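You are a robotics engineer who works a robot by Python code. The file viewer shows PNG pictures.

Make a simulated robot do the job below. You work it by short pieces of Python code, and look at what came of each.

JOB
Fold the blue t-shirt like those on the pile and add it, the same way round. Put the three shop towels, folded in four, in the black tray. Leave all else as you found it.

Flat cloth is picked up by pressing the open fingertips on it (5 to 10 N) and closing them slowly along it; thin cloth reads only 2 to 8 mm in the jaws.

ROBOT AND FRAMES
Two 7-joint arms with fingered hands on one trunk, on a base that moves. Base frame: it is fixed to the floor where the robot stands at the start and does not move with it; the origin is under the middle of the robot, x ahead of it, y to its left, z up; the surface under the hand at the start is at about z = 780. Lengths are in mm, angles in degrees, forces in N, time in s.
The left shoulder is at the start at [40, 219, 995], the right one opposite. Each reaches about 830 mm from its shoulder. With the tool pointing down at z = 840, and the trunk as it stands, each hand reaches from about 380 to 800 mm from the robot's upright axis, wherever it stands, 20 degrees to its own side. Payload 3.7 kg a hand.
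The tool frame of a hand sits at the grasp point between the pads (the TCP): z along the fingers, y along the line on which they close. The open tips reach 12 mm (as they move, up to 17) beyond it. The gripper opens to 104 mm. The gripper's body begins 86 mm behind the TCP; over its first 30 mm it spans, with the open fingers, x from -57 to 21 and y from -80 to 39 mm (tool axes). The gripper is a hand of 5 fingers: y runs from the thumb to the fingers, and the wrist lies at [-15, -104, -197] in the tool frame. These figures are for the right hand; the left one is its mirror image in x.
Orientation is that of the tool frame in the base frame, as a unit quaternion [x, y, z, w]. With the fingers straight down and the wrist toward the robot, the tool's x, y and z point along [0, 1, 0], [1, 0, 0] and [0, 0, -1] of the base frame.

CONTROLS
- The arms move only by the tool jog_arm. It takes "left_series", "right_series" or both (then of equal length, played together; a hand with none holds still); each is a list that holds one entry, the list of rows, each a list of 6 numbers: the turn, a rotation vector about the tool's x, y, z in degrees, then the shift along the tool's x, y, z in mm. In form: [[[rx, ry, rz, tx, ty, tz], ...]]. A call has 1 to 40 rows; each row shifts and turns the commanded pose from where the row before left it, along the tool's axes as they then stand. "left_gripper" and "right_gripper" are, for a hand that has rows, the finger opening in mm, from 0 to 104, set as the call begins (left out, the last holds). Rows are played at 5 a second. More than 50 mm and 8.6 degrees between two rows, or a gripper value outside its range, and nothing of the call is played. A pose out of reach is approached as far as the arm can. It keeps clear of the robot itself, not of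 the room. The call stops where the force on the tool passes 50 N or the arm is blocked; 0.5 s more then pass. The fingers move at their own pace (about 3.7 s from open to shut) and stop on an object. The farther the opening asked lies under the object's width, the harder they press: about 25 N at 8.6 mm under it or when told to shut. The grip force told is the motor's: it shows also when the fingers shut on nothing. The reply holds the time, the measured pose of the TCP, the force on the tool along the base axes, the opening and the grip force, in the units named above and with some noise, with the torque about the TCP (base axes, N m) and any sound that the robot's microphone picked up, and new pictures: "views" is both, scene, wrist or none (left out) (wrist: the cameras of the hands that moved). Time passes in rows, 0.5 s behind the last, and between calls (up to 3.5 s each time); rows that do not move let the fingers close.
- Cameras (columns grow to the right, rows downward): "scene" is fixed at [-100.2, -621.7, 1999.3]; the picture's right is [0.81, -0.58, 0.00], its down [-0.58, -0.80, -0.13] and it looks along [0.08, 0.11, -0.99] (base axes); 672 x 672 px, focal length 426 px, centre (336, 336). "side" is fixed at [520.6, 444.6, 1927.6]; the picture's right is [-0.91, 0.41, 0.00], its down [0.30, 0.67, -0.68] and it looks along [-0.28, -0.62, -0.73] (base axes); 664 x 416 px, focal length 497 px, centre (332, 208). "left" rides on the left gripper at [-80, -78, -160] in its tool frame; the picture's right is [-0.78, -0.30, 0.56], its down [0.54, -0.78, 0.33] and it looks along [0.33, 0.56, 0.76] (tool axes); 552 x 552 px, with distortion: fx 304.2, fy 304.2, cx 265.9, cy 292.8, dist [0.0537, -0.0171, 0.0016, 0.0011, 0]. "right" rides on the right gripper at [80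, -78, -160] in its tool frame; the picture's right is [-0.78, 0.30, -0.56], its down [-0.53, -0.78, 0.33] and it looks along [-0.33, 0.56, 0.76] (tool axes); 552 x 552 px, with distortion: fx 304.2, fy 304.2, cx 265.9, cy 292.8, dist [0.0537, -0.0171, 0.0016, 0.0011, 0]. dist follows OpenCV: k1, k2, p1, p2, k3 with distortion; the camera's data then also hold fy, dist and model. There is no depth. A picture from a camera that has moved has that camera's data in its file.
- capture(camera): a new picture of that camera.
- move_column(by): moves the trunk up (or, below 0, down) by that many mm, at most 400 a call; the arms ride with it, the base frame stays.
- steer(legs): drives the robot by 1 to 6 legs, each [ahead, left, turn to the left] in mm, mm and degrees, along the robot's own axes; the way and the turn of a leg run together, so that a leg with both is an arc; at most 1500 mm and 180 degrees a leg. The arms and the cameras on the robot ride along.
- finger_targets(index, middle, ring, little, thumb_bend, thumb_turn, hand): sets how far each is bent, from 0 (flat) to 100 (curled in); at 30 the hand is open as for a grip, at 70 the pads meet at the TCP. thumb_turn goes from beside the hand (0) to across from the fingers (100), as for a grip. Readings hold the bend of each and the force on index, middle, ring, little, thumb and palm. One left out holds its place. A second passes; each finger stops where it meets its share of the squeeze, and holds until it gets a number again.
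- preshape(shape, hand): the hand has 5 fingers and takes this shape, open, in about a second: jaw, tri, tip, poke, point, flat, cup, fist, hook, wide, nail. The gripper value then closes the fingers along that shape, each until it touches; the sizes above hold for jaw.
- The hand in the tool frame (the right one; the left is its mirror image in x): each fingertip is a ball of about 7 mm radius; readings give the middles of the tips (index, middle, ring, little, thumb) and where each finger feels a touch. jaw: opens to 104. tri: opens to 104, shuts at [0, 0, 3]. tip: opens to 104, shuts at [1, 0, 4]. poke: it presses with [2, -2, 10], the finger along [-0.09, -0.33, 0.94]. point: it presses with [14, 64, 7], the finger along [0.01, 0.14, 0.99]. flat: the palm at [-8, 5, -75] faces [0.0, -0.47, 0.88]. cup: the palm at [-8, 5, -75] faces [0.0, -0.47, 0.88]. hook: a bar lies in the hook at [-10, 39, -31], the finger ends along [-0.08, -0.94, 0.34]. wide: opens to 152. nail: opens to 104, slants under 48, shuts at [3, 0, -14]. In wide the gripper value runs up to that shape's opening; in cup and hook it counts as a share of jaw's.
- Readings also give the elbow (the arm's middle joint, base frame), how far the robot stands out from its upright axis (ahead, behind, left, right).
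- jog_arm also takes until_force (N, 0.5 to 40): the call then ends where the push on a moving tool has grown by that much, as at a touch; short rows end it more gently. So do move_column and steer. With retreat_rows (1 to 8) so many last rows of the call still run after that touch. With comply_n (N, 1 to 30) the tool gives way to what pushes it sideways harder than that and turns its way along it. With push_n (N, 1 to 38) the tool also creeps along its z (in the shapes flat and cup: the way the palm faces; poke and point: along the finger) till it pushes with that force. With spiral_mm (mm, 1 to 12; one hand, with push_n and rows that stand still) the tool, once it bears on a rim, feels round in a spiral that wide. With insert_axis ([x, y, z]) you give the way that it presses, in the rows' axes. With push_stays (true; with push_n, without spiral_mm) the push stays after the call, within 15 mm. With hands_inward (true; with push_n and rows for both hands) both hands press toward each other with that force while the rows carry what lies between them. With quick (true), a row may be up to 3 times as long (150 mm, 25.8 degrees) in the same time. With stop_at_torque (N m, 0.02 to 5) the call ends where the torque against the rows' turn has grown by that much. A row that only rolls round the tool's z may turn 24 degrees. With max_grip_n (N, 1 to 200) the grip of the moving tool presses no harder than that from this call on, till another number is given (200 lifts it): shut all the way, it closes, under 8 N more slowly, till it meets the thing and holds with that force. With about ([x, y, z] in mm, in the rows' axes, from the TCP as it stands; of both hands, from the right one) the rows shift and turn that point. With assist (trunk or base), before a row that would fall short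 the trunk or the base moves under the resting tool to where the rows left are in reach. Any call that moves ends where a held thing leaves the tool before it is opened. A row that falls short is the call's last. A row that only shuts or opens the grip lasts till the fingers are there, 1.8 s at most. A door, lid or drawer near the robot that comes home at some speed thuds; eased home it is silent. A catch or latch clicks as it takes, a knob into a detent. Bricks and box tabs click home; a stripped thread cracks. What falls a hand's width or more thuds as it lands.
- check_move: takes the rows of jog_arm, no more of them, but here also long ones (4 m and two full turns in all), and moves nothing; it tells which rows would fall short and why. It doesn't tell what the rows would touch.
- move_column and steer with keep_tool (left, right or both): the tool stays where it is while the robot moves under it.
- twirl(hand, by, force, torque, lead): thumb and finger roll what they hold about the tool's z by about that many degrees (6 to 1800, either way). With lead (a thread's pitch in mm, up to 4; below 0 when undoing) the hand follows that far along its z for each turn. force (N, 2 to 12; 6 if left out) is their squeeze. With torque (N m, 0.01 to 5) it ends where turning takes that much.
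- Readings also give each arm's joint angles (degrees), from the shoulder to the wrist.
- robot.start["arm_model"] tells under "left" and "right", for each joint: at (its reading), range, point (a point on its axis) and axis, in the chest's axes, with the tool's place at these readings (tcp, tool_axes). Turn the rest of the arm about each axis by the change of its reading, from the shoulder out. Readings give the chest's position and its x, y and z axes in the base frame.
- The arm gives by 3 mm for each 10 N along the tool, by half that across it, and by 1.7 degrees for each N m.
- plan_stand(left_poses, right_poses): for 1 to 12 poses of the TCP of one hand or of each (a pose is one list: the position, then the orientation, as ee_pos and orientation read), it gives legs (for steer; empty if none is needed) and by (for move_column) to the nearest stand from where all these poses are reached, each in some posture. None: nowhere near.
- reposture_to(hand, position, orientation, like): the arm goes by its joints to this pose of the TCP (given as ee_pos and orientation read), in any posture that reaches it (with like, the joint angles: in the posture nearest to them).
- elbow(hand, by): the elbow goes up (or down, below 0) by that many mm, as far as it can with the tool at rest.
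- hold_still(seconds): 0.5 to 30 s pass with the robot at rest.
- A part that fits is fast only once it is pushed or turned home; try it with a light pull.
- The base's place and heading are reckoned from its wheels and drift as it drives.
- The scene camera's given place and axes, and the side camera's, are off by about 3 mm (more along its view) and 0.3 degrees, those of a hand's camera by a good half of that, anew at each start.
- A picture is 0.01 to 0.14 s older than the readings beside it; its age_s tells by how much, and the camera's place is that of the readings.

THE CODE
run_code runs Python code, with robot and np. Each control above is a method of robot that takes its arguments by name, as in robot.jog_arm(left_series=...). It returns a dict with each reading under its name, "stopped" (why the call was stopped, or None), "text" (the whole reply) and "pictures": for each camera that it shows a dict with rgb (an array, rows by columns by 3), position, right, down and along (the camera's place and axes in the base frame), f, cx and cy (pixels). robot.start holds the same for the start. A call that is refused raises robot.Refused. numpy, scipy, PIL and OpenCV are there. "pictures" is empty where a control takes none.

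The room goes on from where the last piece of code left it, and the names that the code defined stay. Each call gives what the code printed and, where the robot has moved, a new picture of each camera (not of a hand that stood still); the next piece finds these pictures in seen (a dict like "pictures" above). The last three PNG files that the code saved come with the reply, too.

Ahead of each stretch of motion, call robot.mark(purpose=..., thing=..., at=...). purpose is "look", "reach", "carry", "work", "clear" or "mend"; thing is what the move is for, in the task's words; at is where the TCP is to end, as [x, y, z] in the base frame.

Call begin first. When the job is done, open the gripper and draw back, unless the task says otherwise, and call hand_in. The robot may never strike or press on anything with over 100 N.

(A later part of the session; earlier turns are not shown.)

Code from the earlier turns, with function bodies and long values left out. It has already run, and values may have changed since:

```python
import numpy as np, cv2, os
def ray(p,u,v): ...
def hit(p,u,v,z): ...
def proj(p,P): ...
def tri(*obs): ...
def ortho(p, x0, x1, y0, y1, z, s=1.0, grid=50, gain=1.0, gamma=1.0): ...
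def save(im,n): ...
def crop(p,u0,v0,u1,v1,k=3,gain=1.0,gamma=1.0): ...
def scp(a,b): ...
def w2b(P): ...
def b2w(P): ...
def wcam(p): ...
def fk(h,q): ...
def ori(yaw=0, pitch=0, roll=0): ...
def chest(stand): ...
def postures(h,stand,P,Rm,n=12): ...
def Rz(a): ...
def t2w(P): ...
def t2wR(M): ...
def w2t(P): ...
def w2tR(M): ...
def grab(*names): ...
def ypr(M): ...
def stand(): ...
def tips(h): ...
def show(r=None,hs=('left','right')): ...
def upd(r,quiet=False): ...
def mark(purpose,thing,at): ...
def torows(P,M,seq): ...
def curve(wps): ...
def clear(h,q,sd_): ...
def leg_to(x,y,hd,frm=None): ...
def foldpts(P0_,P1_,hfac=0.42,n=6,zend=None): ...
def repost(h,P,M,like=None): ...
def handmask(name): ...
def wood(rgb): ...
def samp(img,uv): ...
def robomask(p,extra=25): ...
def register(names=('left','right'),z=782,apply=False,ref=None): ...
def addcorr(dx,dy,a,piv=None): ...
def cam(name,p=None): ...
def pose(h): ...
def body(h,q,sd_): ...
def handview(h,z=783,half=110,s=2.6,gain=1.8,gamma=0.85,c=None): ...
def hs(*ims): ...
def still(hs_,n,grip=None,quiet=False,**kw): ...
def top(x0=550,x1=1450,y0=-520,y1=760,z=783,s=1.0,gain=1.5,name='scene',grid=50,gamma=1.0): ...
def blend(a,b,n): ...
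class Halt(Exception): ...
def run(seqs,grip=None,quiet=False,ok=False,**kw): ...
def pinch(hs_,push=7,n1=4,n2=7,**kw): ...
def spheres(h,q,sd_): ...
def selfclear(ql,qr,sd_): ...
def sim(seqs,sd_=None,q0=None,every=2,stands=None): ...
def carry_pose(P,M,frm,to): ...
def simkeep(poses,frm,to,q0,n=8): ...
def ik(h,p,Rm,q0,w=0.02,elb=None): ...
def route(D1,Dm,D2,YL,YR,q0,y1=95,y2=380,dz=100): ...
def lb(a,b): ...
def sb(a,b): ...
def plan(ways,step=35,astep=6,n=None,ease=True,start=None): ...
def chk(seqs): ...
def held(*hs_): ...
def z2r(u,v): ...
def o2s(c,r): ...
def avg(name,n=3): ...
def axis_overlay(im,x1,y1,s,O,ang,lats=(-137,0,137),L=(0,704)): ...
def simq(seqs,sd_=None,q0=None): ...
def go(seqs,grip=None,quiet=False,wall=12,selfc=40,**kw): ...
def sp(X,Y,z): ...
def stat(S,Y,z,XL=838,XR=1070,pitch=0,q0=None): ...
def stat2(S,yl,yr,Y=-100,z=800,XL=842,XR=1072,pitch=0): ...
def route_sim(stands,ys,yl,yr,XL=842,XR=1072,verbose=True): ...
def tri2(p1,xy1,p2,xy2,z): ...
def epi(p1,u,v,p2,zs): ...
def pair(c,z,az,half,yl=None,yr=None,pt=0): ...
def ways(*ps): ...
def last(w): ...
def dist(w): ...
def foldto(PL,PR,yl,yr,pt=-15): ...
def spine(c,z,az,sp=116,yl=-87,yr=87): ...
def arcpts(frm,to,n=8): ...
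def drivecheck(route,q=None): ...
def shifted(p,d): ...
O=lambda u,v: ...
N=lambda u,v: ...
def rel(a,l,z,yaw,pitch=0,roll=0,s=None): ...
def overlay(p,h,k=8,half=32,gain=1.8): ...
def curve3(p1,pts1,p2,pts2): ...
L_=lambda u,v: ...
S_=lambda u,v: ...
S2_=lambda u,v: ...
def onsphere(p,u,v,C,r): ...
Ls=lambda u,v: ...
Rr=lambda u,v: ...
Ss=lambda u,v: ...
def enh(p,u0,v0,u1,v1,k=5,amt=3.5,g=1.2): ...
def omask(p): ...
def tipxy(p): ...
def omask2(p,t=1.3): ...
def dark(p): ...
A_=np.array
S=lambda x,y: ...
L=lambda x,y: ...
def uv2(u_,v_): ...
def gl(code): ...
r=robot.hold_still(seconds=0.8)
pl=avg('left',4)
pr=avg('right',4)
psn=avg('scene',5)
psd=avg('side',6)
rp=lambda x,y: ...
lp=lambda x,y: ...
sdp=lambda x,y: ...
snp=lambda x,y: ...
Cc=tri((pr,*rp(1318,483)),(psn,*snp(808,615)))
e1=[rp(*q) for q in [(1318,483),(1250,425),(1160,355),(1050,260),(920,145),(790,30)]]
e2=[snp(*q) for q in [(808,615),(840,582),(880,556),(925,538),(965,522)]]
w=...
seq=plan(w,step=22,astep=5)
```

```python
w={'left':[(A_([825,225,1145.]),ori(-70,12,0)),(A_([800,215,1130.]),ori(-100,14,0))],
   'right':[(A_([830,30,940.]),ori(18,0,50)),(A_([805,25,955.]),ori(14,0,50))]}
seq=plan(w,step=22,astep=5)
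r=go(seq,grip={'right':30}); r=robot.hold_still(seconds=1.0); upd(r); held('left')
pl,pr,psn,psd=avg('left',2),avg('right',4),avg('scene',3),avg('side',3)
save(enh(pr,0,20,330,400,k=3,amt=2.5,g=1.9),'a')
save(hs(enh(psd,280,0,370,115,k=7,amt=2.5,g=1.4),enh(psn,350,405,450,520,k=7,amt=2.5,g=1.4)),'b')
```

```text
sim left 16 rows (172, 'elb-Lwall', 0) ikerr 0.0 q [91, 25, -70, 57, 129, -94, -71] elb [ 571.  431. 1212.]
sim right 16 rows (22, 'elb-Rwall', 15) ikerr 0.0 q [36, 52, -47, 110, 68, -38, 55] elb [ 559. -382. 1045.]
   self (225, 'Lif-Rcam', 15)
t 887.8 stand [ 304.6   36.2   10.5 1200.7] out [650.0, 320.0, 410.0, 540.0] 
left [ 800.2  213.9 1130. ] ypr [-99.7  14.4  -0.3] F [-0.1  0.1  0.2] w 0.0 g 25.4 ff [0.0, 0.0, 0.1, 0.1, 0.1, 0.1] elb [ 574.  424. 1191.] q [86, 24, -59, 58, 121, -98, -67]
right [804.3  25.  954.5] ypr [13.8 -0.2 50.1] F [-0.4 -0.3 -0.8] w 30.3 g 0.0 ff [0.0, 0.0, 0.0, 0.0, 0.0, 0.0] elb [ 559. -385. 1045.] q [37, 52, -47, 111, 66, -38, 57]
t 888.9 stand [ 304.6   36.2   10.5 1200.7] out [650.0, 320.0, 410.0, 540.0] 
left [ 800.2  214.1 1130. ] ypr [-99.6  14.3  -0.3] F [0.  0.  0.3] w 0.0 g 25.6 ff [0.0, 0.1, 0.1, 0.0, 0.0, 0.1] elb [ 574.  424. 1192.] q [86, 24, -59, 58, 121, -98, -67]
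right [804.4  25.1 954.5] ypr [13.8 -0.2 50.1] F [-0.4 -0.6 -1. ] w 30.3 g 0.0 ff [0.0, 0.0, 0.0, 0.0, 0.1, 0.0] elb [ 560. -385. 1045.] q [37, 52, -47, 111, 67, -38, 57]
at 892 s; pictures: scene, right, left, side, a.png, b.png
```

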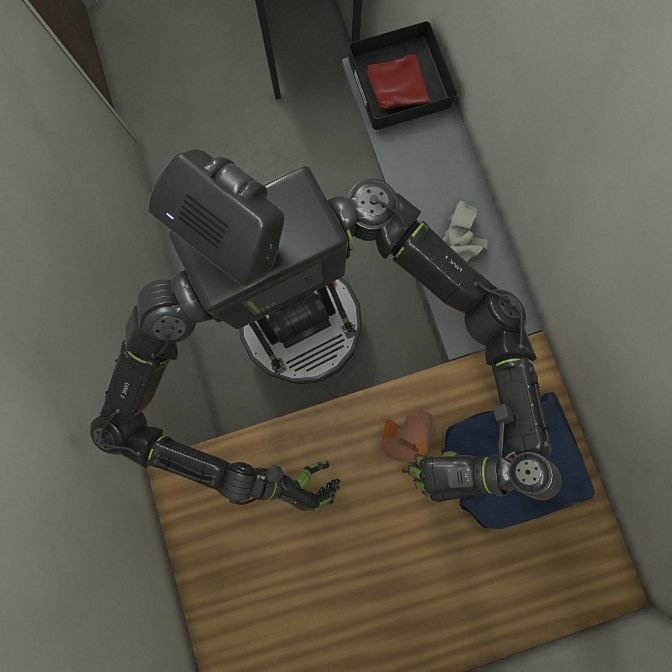

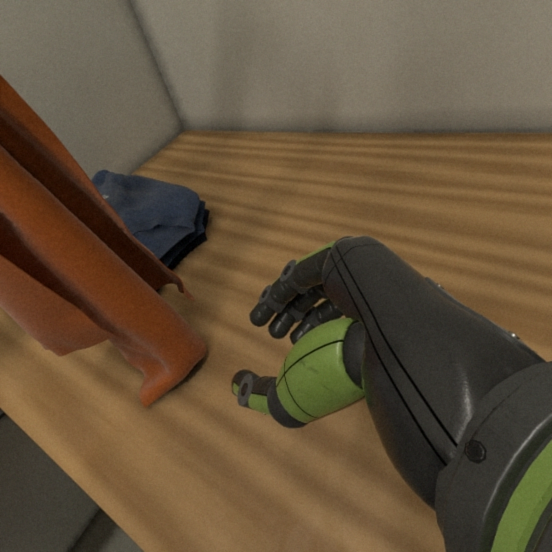

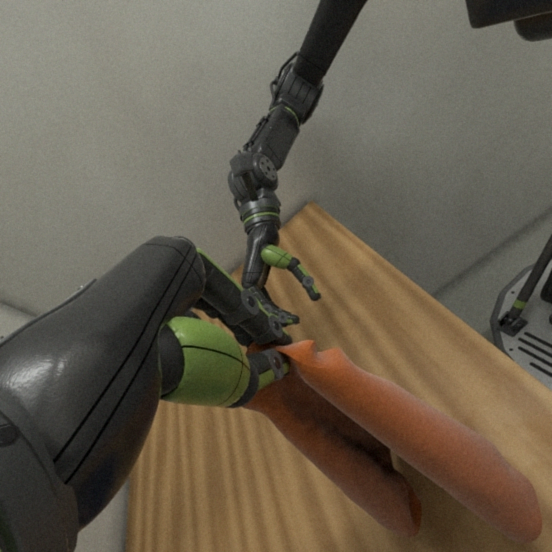

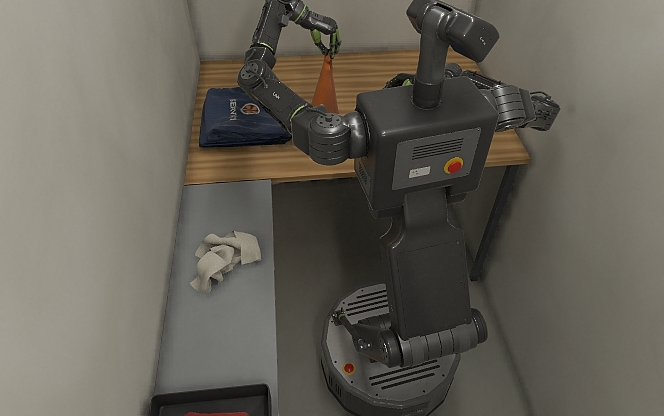

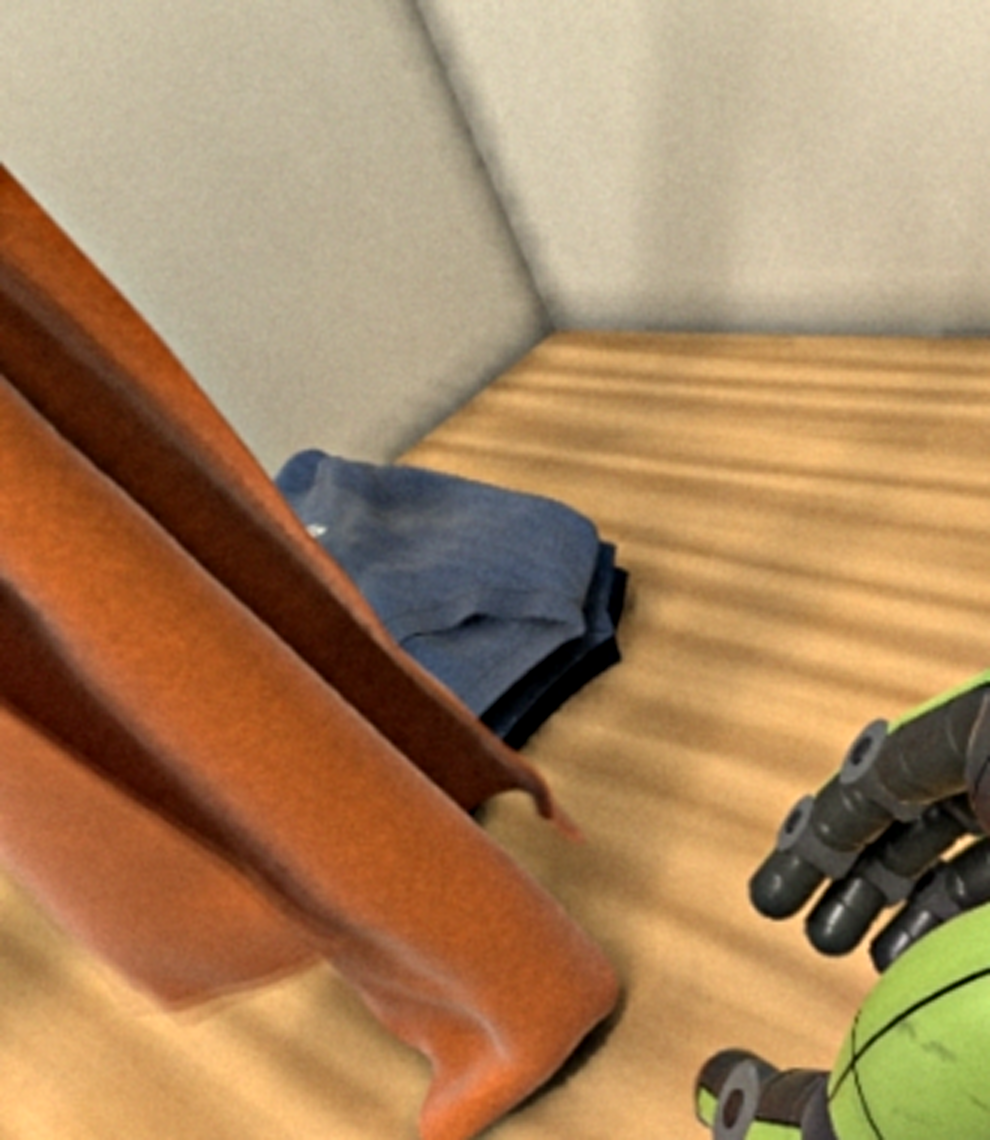

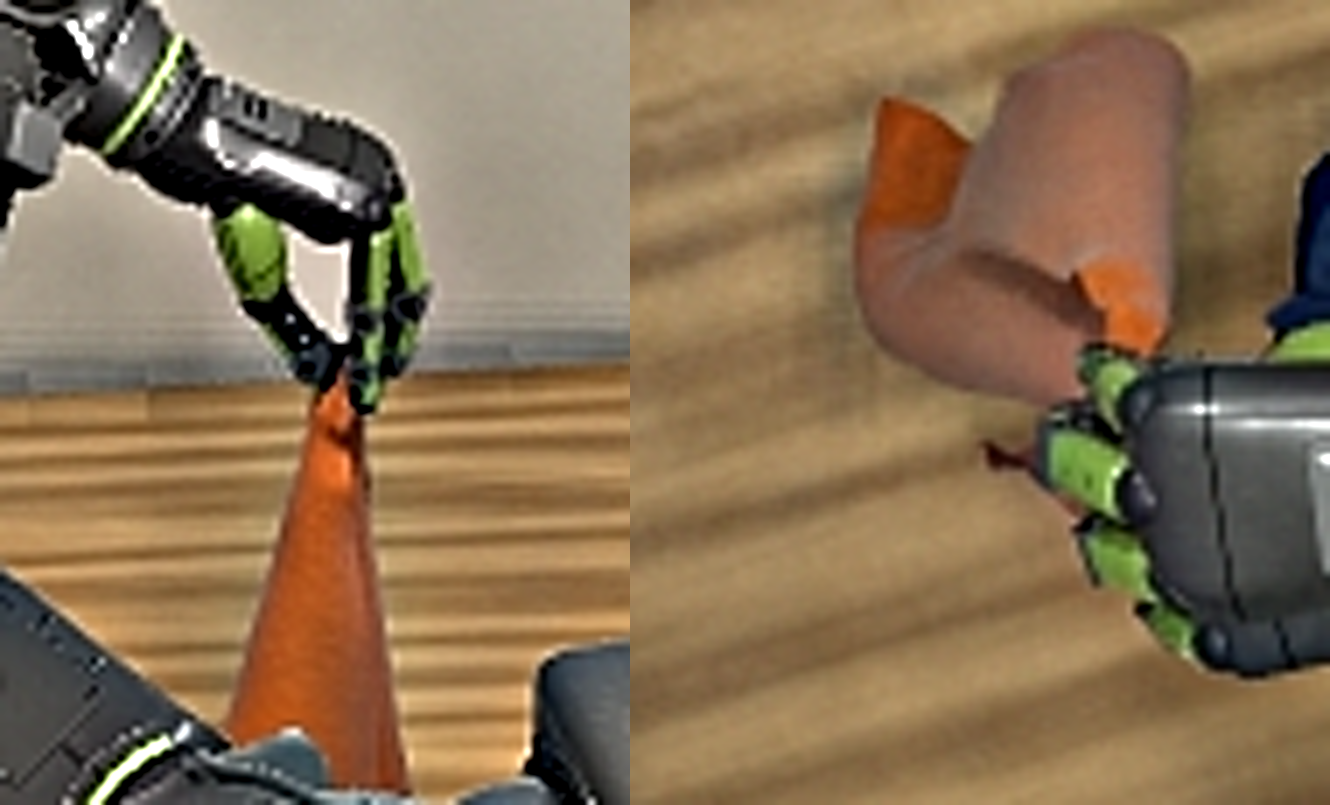

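```python
held('left')
pl,pr,psn,psd=avg('left',3),avg('right',5),avg('scene',6),avg('side',3)
save(enh(pr,0,130,230,420,k=4,amt=2.5,g=2.0),'a')
save(hs(enh(psn,375,405,445,485,k=10,amt=2.5,g=1.5),enh(pl,260,320,552,552,k=3,amt=2.5,g=1.3)),'b')
```

```text
at 892 s; pictures: a.png, b.png
```

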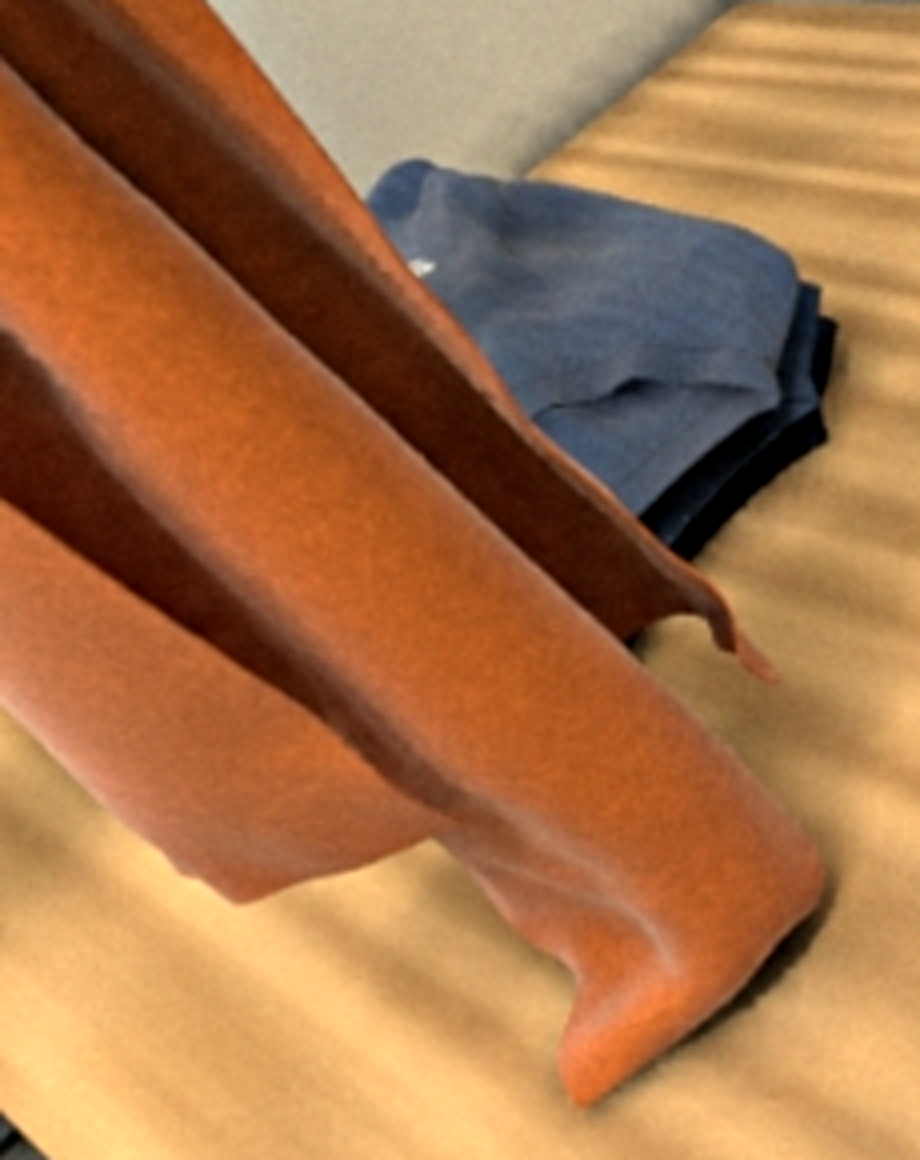

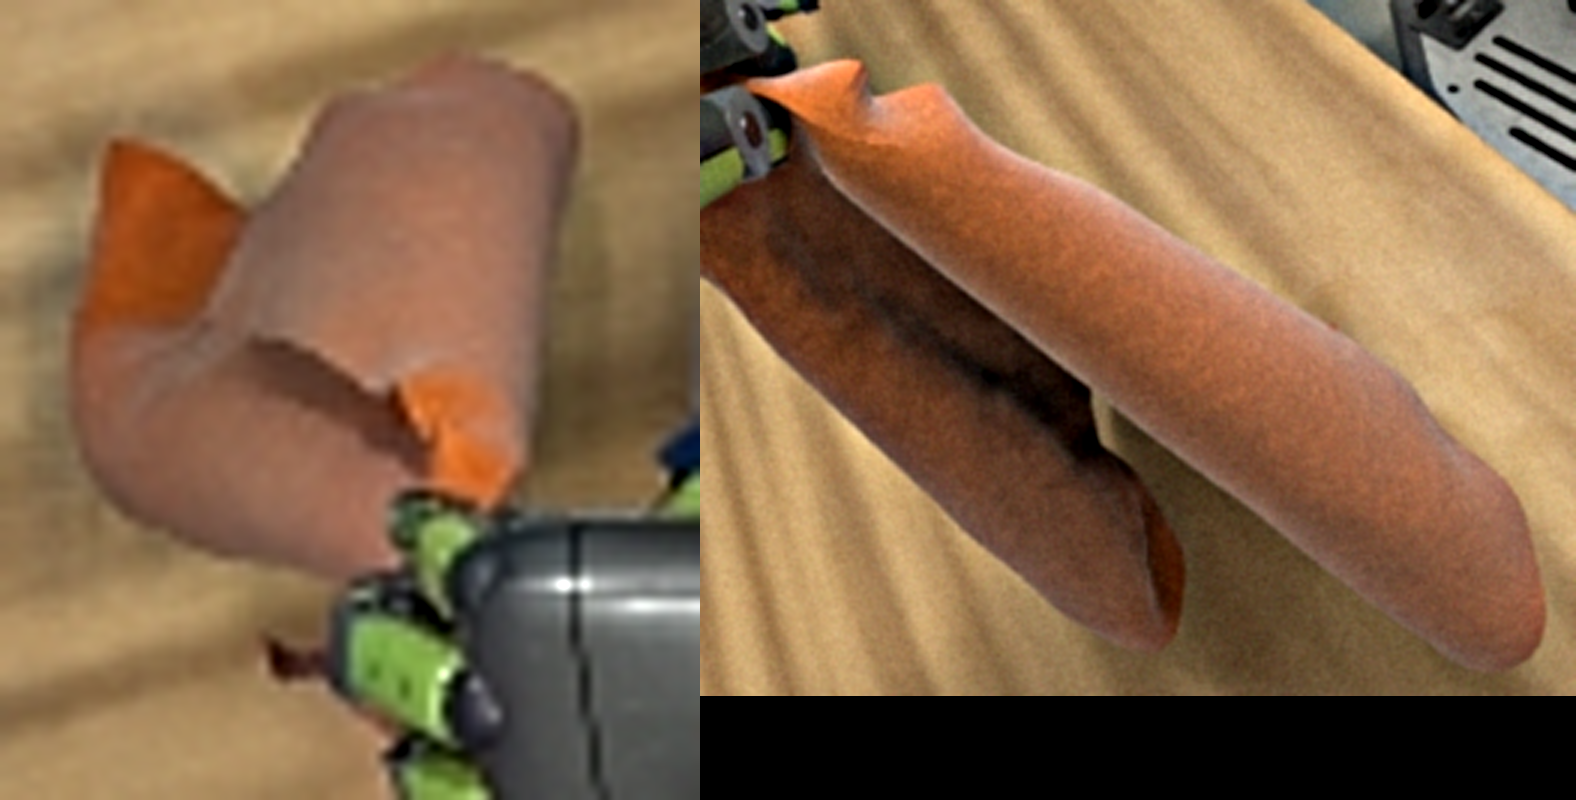

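```python
rp=lambda x,y:(x/4,130+y/4); snp=lambda x,y:(375+x/10,405+y/10); lp=lambda x,y:(260+(x-700)/3,320+y/3)
print('D',tri((pr,*rp(582,1107)),(psn,*snp(112,140))))
print('A',tri((pr,*rp(778,680)),(psn,*snp(268,645))))
print('heel',tri((pr,*rp(822,890)),(psn,*snp(85,440))))
print('low pt',tri((pr,*rp(240,903)),(psn,*snp(335,97))))
e1=[rp(*q) for q in [(455,818),(400,785),(330,722),(250,668),(150,603),(70,548),(0,497)]]
e2=[snp(*q) for q in [(180,355),(210,335),(255,338),(300,345),(340,372),(375,392),(400,380)]]
for q in curve3(pr,e1,psn,e2): print(q)
for z in (850,870,890,910): 
    P=hit(pr,*rp(455,818),z); print(z,np.round(P),np.round((proj(psn,P)-[375,405])*10),np.round((proj(pl,P)-[260,320])*3+[700,0]))
print(np.round(pr['position']))
```

```text
D (array([737.9, 208. , 784.5]), [0.7, 0.7])
A (array([867.1, 199.4, 847.1]), [0.1, 0.1])
heel (array([818.4, 172.6, 798.8]), [8.0, 8.0])
low pt (array([734.5, 256.4, 888.3]), [0.0, 0.0])
(array([778.4, 205. , 898.8]), 2.8)
(array([775.8, 203.5, 918.6]), 2.2)
(array([774.4, 192.6, 950.5]), 0.0)
(array([774.2, 208.1, 962.5]), 0.0)
(array([772. , 208.3, 986.1]), 0.0)
(array([ 771. ,  209.4, 1002.6]), 0.0)
(array([ 770.5,  210.9, 1015.7]), 0.0)
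850 [784. 264. 850.] [398. 260.] [1314.  508.]
870 [781. 240. 870.] [320. 286.] [1251.  418.]
890 [778. 215. 890.] [240. 313.] [1190.  332.]
910 [775. 191. 910.] [156. 341.] [1132.  251.]
[ 747.  -63. 1120.]
at 892 s; pictures: none, as the robot has not moved
```

```python
mark('reach','orange shop towel',[840,110,990])
w={'right':[(A_([850,105,1000.]),ori(48,0,55))]}
seq=plan(w,step=18,astep=5)
r=go(seq)
pr=avg('right',4)
print(proj(pr,pose('left')[0]))
save(enh(pr,0,0,330,400,k=3,amt=2.5,g=1.9),'a')
```

```text
sim right 9 rows (26, 'elb-Rwall', 0) ikerr 0.0 q [58, 24, -44, 63, 105, -71, 1] elb [ 659. -235. 1058.]
   self (145, 'Llf-Rif', 8)
t 895.0 stand [ 304.6   36.2   10.5 1202.1] out [650.0, 310.0, 410.0, 420.0] 
left [ 800.3  215.1 1130. ] ypr [-99.6  14.4  -0.3] F [0.  0.  0.4] w 0.0 g 24.8 ff [0.1, 0.1, 0.0, 0.0, 0.0, 0.1] elb [ 574.  425. 1192.] q [86, 24, -59, 58, 121, -97, -67]
right [850.2 104.9 999.9] ypr [48.  -0.1 54.9] F [-0.5 -0.3 -0.2] w 30.3 g 0.1 ff [0.0, 0.0, 0.1, 0.0, 0.0, 0.0] elb [ 659. -244. 1064.] q [59, 25, -48, 65, 108, -68, 2]
[ 32.00669991 136.5352559 ]
at 895 s; pictures: scene, right, side, a.png
```

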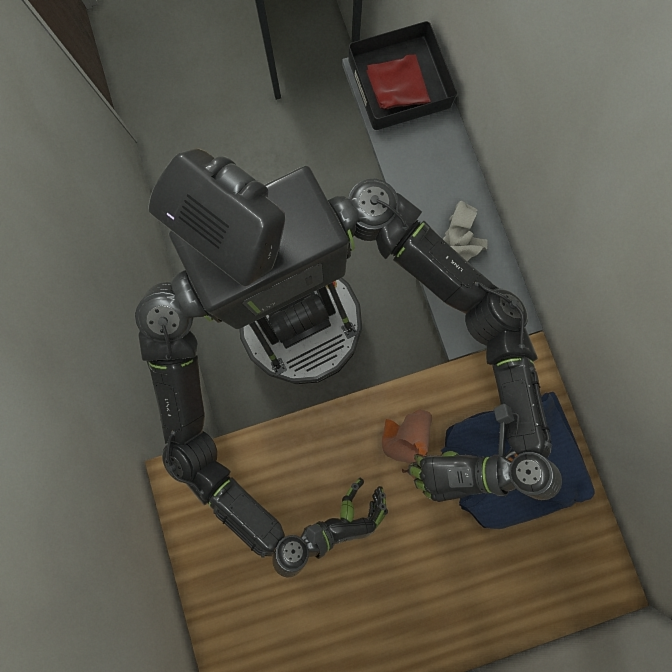

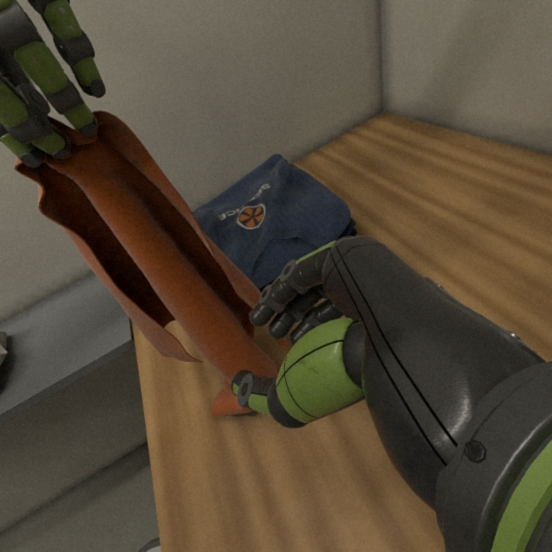

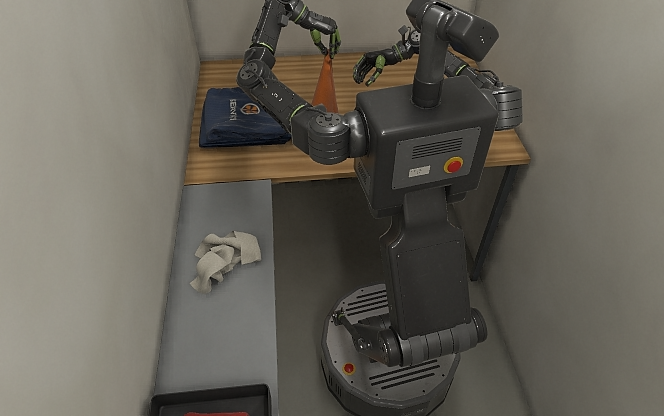

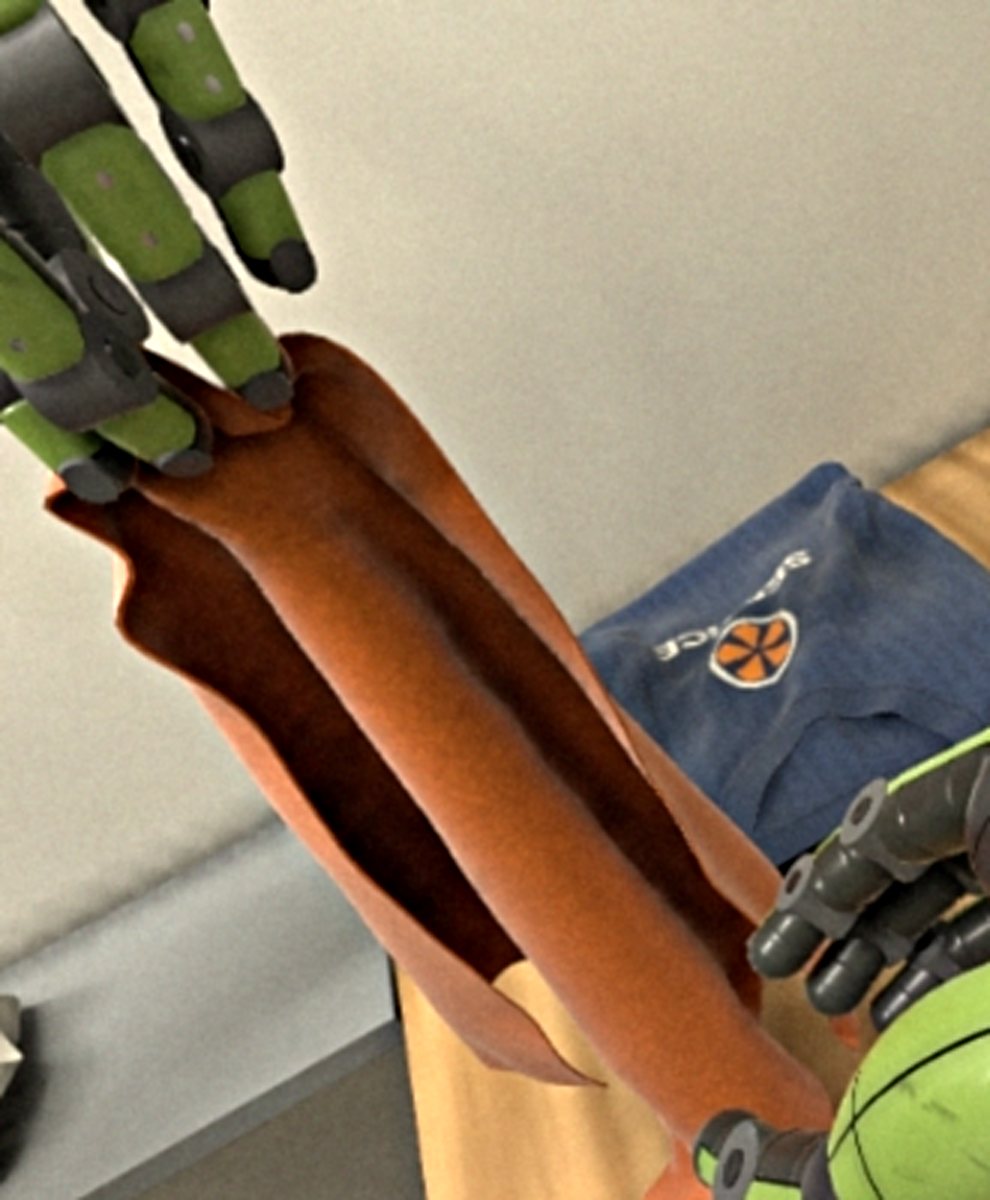

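```python
c_old=A_([747,-63,1120.])
def x2(P_old,px):
    o1=c_old; d1=(P_old-c_old)/np.linalg.norm(P_old-c_old)
    o2=np.array(pr['position']); d2=hit(pr,*px,800.)-o2; d2/=np.linalg.norm(d2)
    t=np.linalg.lstsq(np.stack([d1,-d2],1),o2-o1,rcond=None)[0]
    a,b=o1+t[0]*d1,o2+t[1]*d2; return np.round((a+b)/2,1),round(float(np.linalg.norm(a-b)),1)
print('cam',np.round(pr['position']))
print('tip',x2(A_([778.4,205,898.8]),(605/3,1085/3)))
edge=np.array([(605,1085),(560,1060),(535,1020),(490,985),(420,925),(350,860),(290,780),(245,720),(185,675)])/3
ed=np.vstack([np.linspace(edge[i],edge[i+1],12) for i in range(len(edge)-1)])
for Po in ([775.8,203.5,918.6],[774.4,192.6,950.5],[774.2,208.1,962.5],[772,208.3,986.1],[770.5,210.9,1015.7]):
    print(min((x2(A_(Po),q) for q in ed),key=lambda t:t[1]))
print('low',x2(A_([734.5,256.4,888.3]),(490/3,1067/3)))
for q in [(660,1125),(600,1050),(530,965),(450,870)]:
    print('tube sil',q,[np.round(hit(pr,q[0]/3,q[1]/3,z)).astype(int).tolist() for z in (880,900,920,950)])
```

```text
cam [ 862.  -10. 1158.]
tip (array([779.5, 208.3, 894.7]), 2.5)
(array([776. , 206.6, 916.6]), 0.5)
(array([776.5, 213.4, 937. ]), 0.6)
(array([774.7, 212.5, 959.8]), 0.2)
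(array([772.5, 214.8, 983. ]), 0.2)
(array([ 771.1,  216.4, 1013.4]), 0.4)
low (array([735.8, 250.2, 890.5]), 4.2)
tube sil (660, 1125) [[791, 190, 880], [796, 175, 900], [801, 161, 920], [809, 140, 950]]
tube sil (600, 1050) [[778, 236, 880], [784, 218, 900], [790, 200, 920], [799, 174, 950]]
tube sil (530, 965) [[760, 301, 880], [767, 278, 900], [774, 256, 920], [785, 222, 950]]
tube sil (450, 870) [[732, 395, 880], [741, 366, 900], [751, 337, 920], [765, 293, 950]]
at 895 s; pictures: none, as the robot has not moved
```

```python
mark('reach','orange shop towel',[765,223,917])
w={'right':[(A_([808,145,990.]),ori(28,0,52)),(A_([783,185,980.]),ori(22,0,50))]}
seq=plan(w,step=14,astep=5)
r=go(seq,grip={'right':26})
pr=avg('right',3); psn=avg('scene',3)
print(np.round(tips('right')))
save(hs(enh(pr,100,180,400,480,k=3,amt=2.5,g=1.9),enh(psn,355,405,445,495,k=10,amt=2.5,g=1.5)),'a')
```

```text
sim right 10 rows (119, 'elb-Rwall', 4) ikerr 0.0 q [47, 27, -53, 102, 54, -49, 63] elb [ 624. -255. 1014.]
   self (80, 'Lif-Rcam', 9)
t 897.5 stand [ 304.6   36.2   10.5 1201.5] out [650.0, 320.0, 410.0, 430.0] 
left [ 800.2  215.2 1130. ] ypr [-99.6  14.4  -0.3] F [-0.1  0.1  0.4] w 0.0 g 25.0 ff [0.0, 0.0, 0.1, 0.0, 0.0, 0.0] elb [ 574.  425. 1192.] q [86, 24, -59, 58, 121, -98, -67]
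right [782.3 184.5 979.7] ypr [22.4  0.4 50.1] F [-0.7 -0.4 -0.3] w 26.6 g 0.1 ff [0.0, 0.0, 0.1, 0.0, 0.0, 0.0] elb [ 633. -269. 1032.] q [51, 29, -59, 103, 54, -45, 68]
[[798. 199. 982.]
 [802. 188. 969.]
 [808. 177. 958.]
 [818. 160. 954.]
 [762. 179. 978.]]
at 899 s; pictures: scene, right, side, a.png
```

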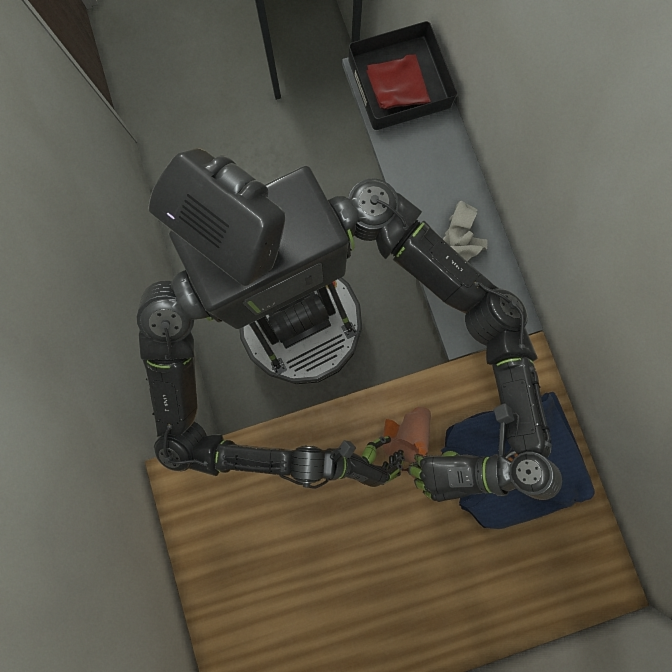

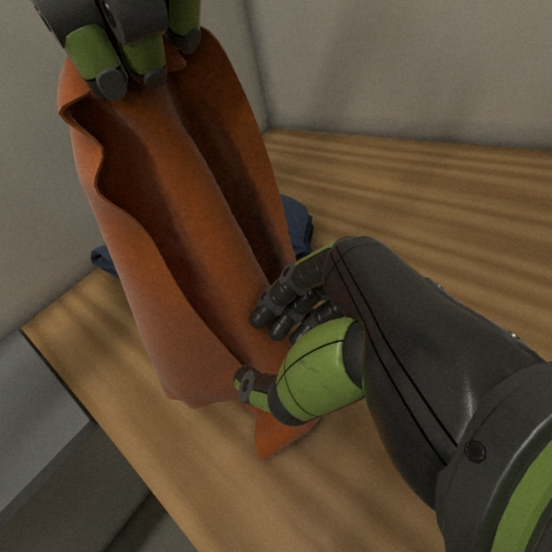

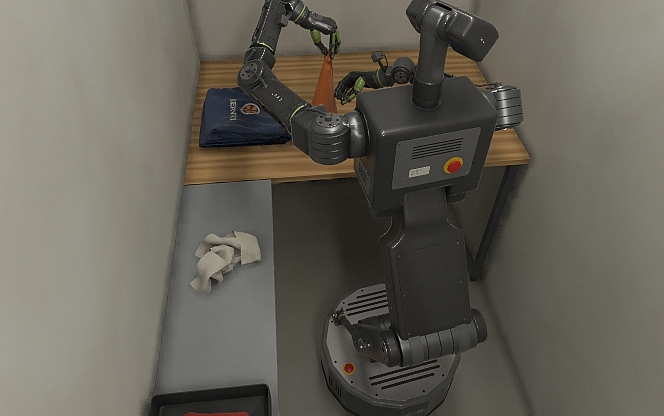

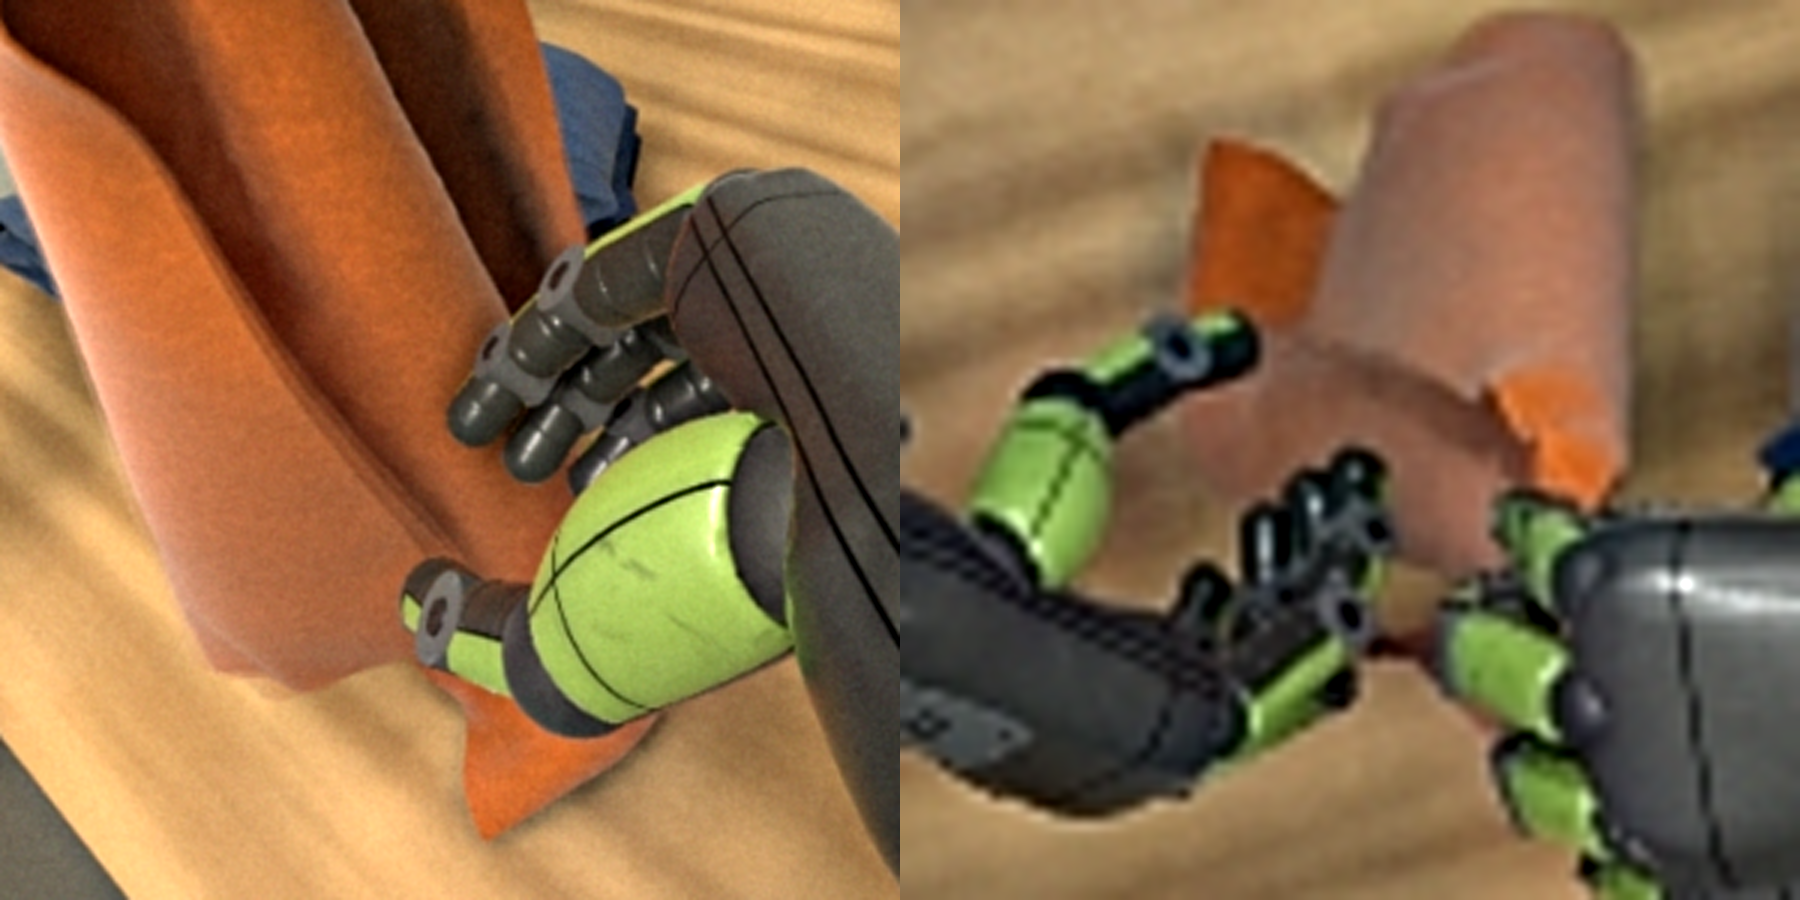

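```python
w={'right':[(A_([770,198,978.]),ori(23,0,50)),(A_([763,221,970.]),ori(25,0,50)),(A_([763,222,945.]),ori(27,0,50))]}
seq=plan(w,step=9,astep=5)
r=go(seq)
pr=avg('right',2); psn=avg('scene',2)
print(np.round(tips('right')))
save(hs(enh(pr,100,180,400,480,k=3,amt=2.5,g=1.9),enh(psn,360,400,450,490,k=10,amt=2.5,g=1.5)),'a')
```

```text
sim right 10 rows (139, 'elb-Rwall', 0) ikerr 0.0 q [50, 24, -63, 96, 56, -41, 61] elb [ 634. -237. 1020.]
   self (65, 'Lif-Rcam', 6)
t 901.9 stand [ 304.6   36.2   10.5 1202.2] out [650.0, 310.0, 410.0, 400.0] 
left [ 800.4  215.3 1129.6] ypr [-99.6  14.4  -0.3] F [-0.1  0.1  0.2] w 0.0 g 24.9 ff [0.1, 0.0, 0.0, 0.0, 0.1, 0.0] elb [ 574.  425. 1192.] q [86, 24, -59, 58, 121, -97, -67]
right [763.7 222.3 944.6] ypr [26.5 -0.1 49.7] F [-0.6 -0.4 -0.5] w 26.6 g 0.0 ff [0.0, 0.0, 0.0, 0.0, 0.1, 0.0] elb [ 634. -238. 1021.] q [51, 24, -64, 97, 55, -42, 63]
[[778. 238. 947.]
 [783. 228. 934.]
 [790. 216. 923.]
 [801. 200. 919.]
 [744. 215. 943.]]
at 903 s; pictures: scene, right, side, a.png
```

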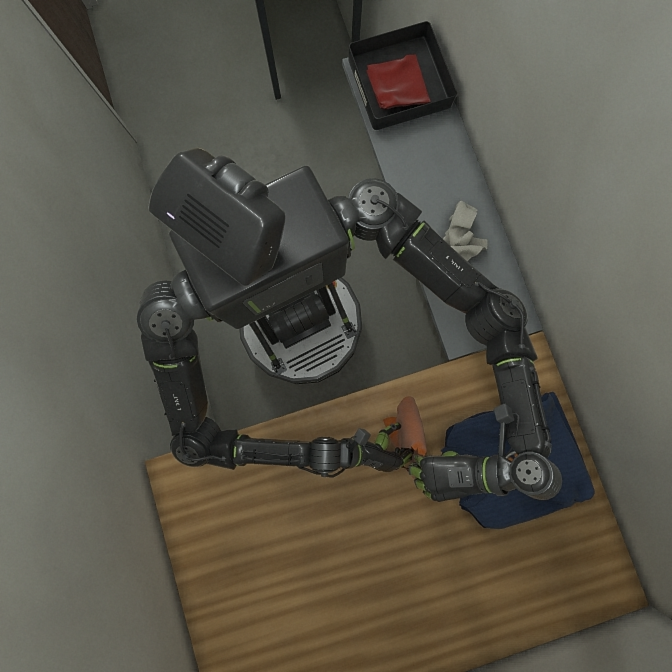

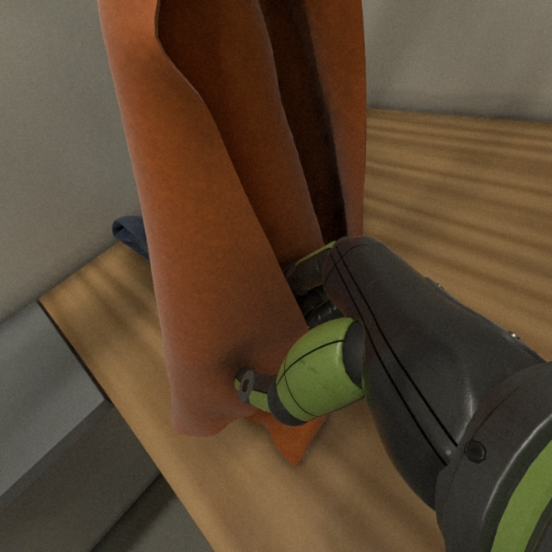

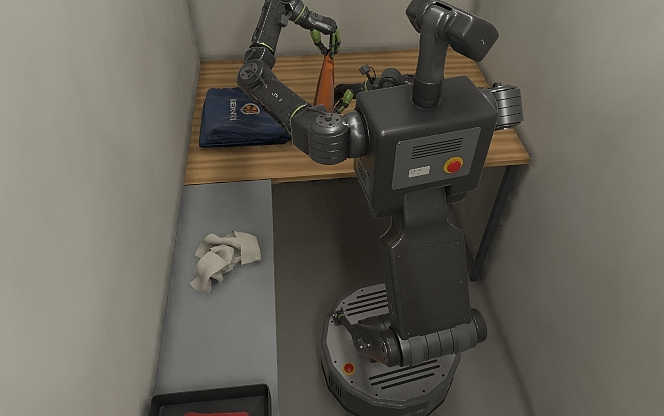

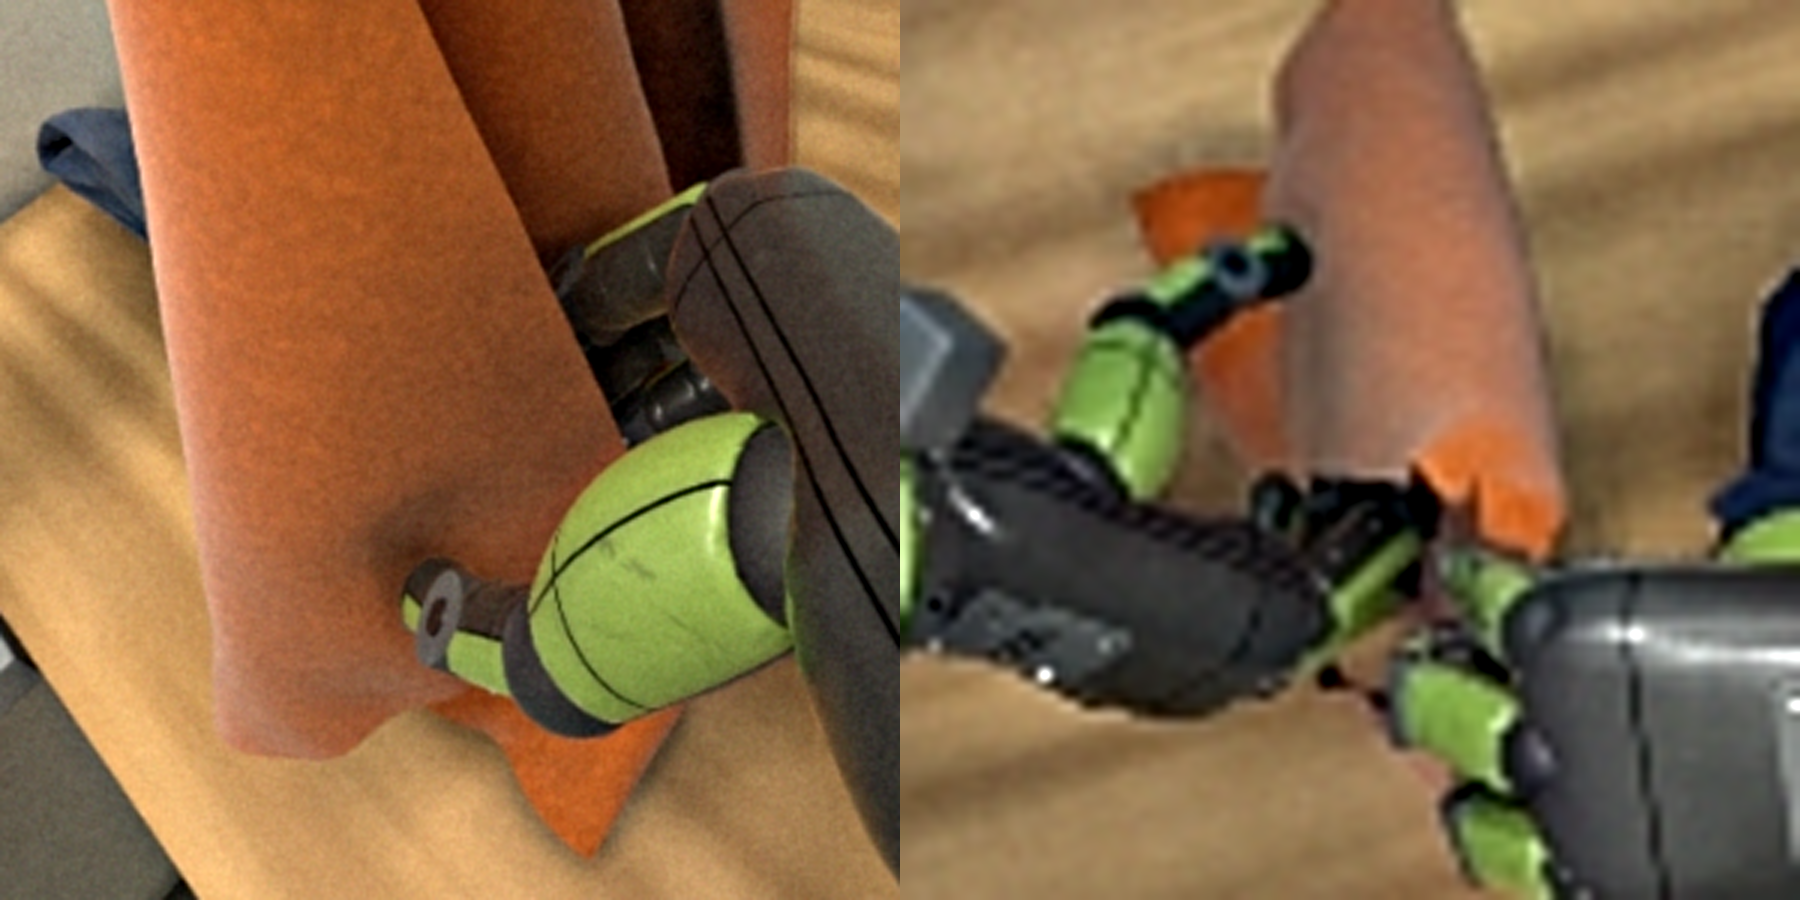

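```python
w={'right':[(A_([764,223,922.]),ori(52,0,50))]}
seq=plan(w,step=6,astep=4)
r=go(seq)
pr=avg('right',2); psn=avg('scene',2)
print(np.round(tips('right')))
save(hs(enh(pr,120,220,420,520,k=3,amt=2.5,g=1.9),enh(psn,360,390,450,480,k=10,amt=2.5,g=1.5)),'a')
```

```text
sim right 9 rows (146, 'palm-table', 8) ikerr 0.0 q [53, 15, -58, 71, 96, -54, 7] elb [ 646. -187. 1025.]
   self (75, 'Lif-Rcam', 0)
t 905.4 stand [ 304.6   36.2   10.5 1203.1] out [650.0, 310.0, 410.0, 370.0] 
left [ 800.3  215.2 1129.9] ypr [-99.6  14.4  -0.3] F [-0.2  0.2  0.3] w 0.0 g 25.4 ff [0.0, 0.1, 0.0, 0.1, 0.0, 0.0] elb [ 574.  425. 1192.] q [86, 24, -59, 58, 121, -97, -67]
right [763.2 222.9 922.4] ypr [52.5  0.1 50.3] F [-0.4 -0.3 -0.4] w 26.6 g 0.0 ff [0.0, 0.0, 0.0, 0.0, 0.1, 0.1] elb [ 651. -194. 1034.] q [55, 16, -62, 72, 99, -52, 6]
[[770. 243. 925.]
 [778. 236. 912.]
 [789. 229. 901.]
 [806. 219. 897.]
 [748. 208. 921.]]
at 906 s; pictures: scene, right, side, a.png
```

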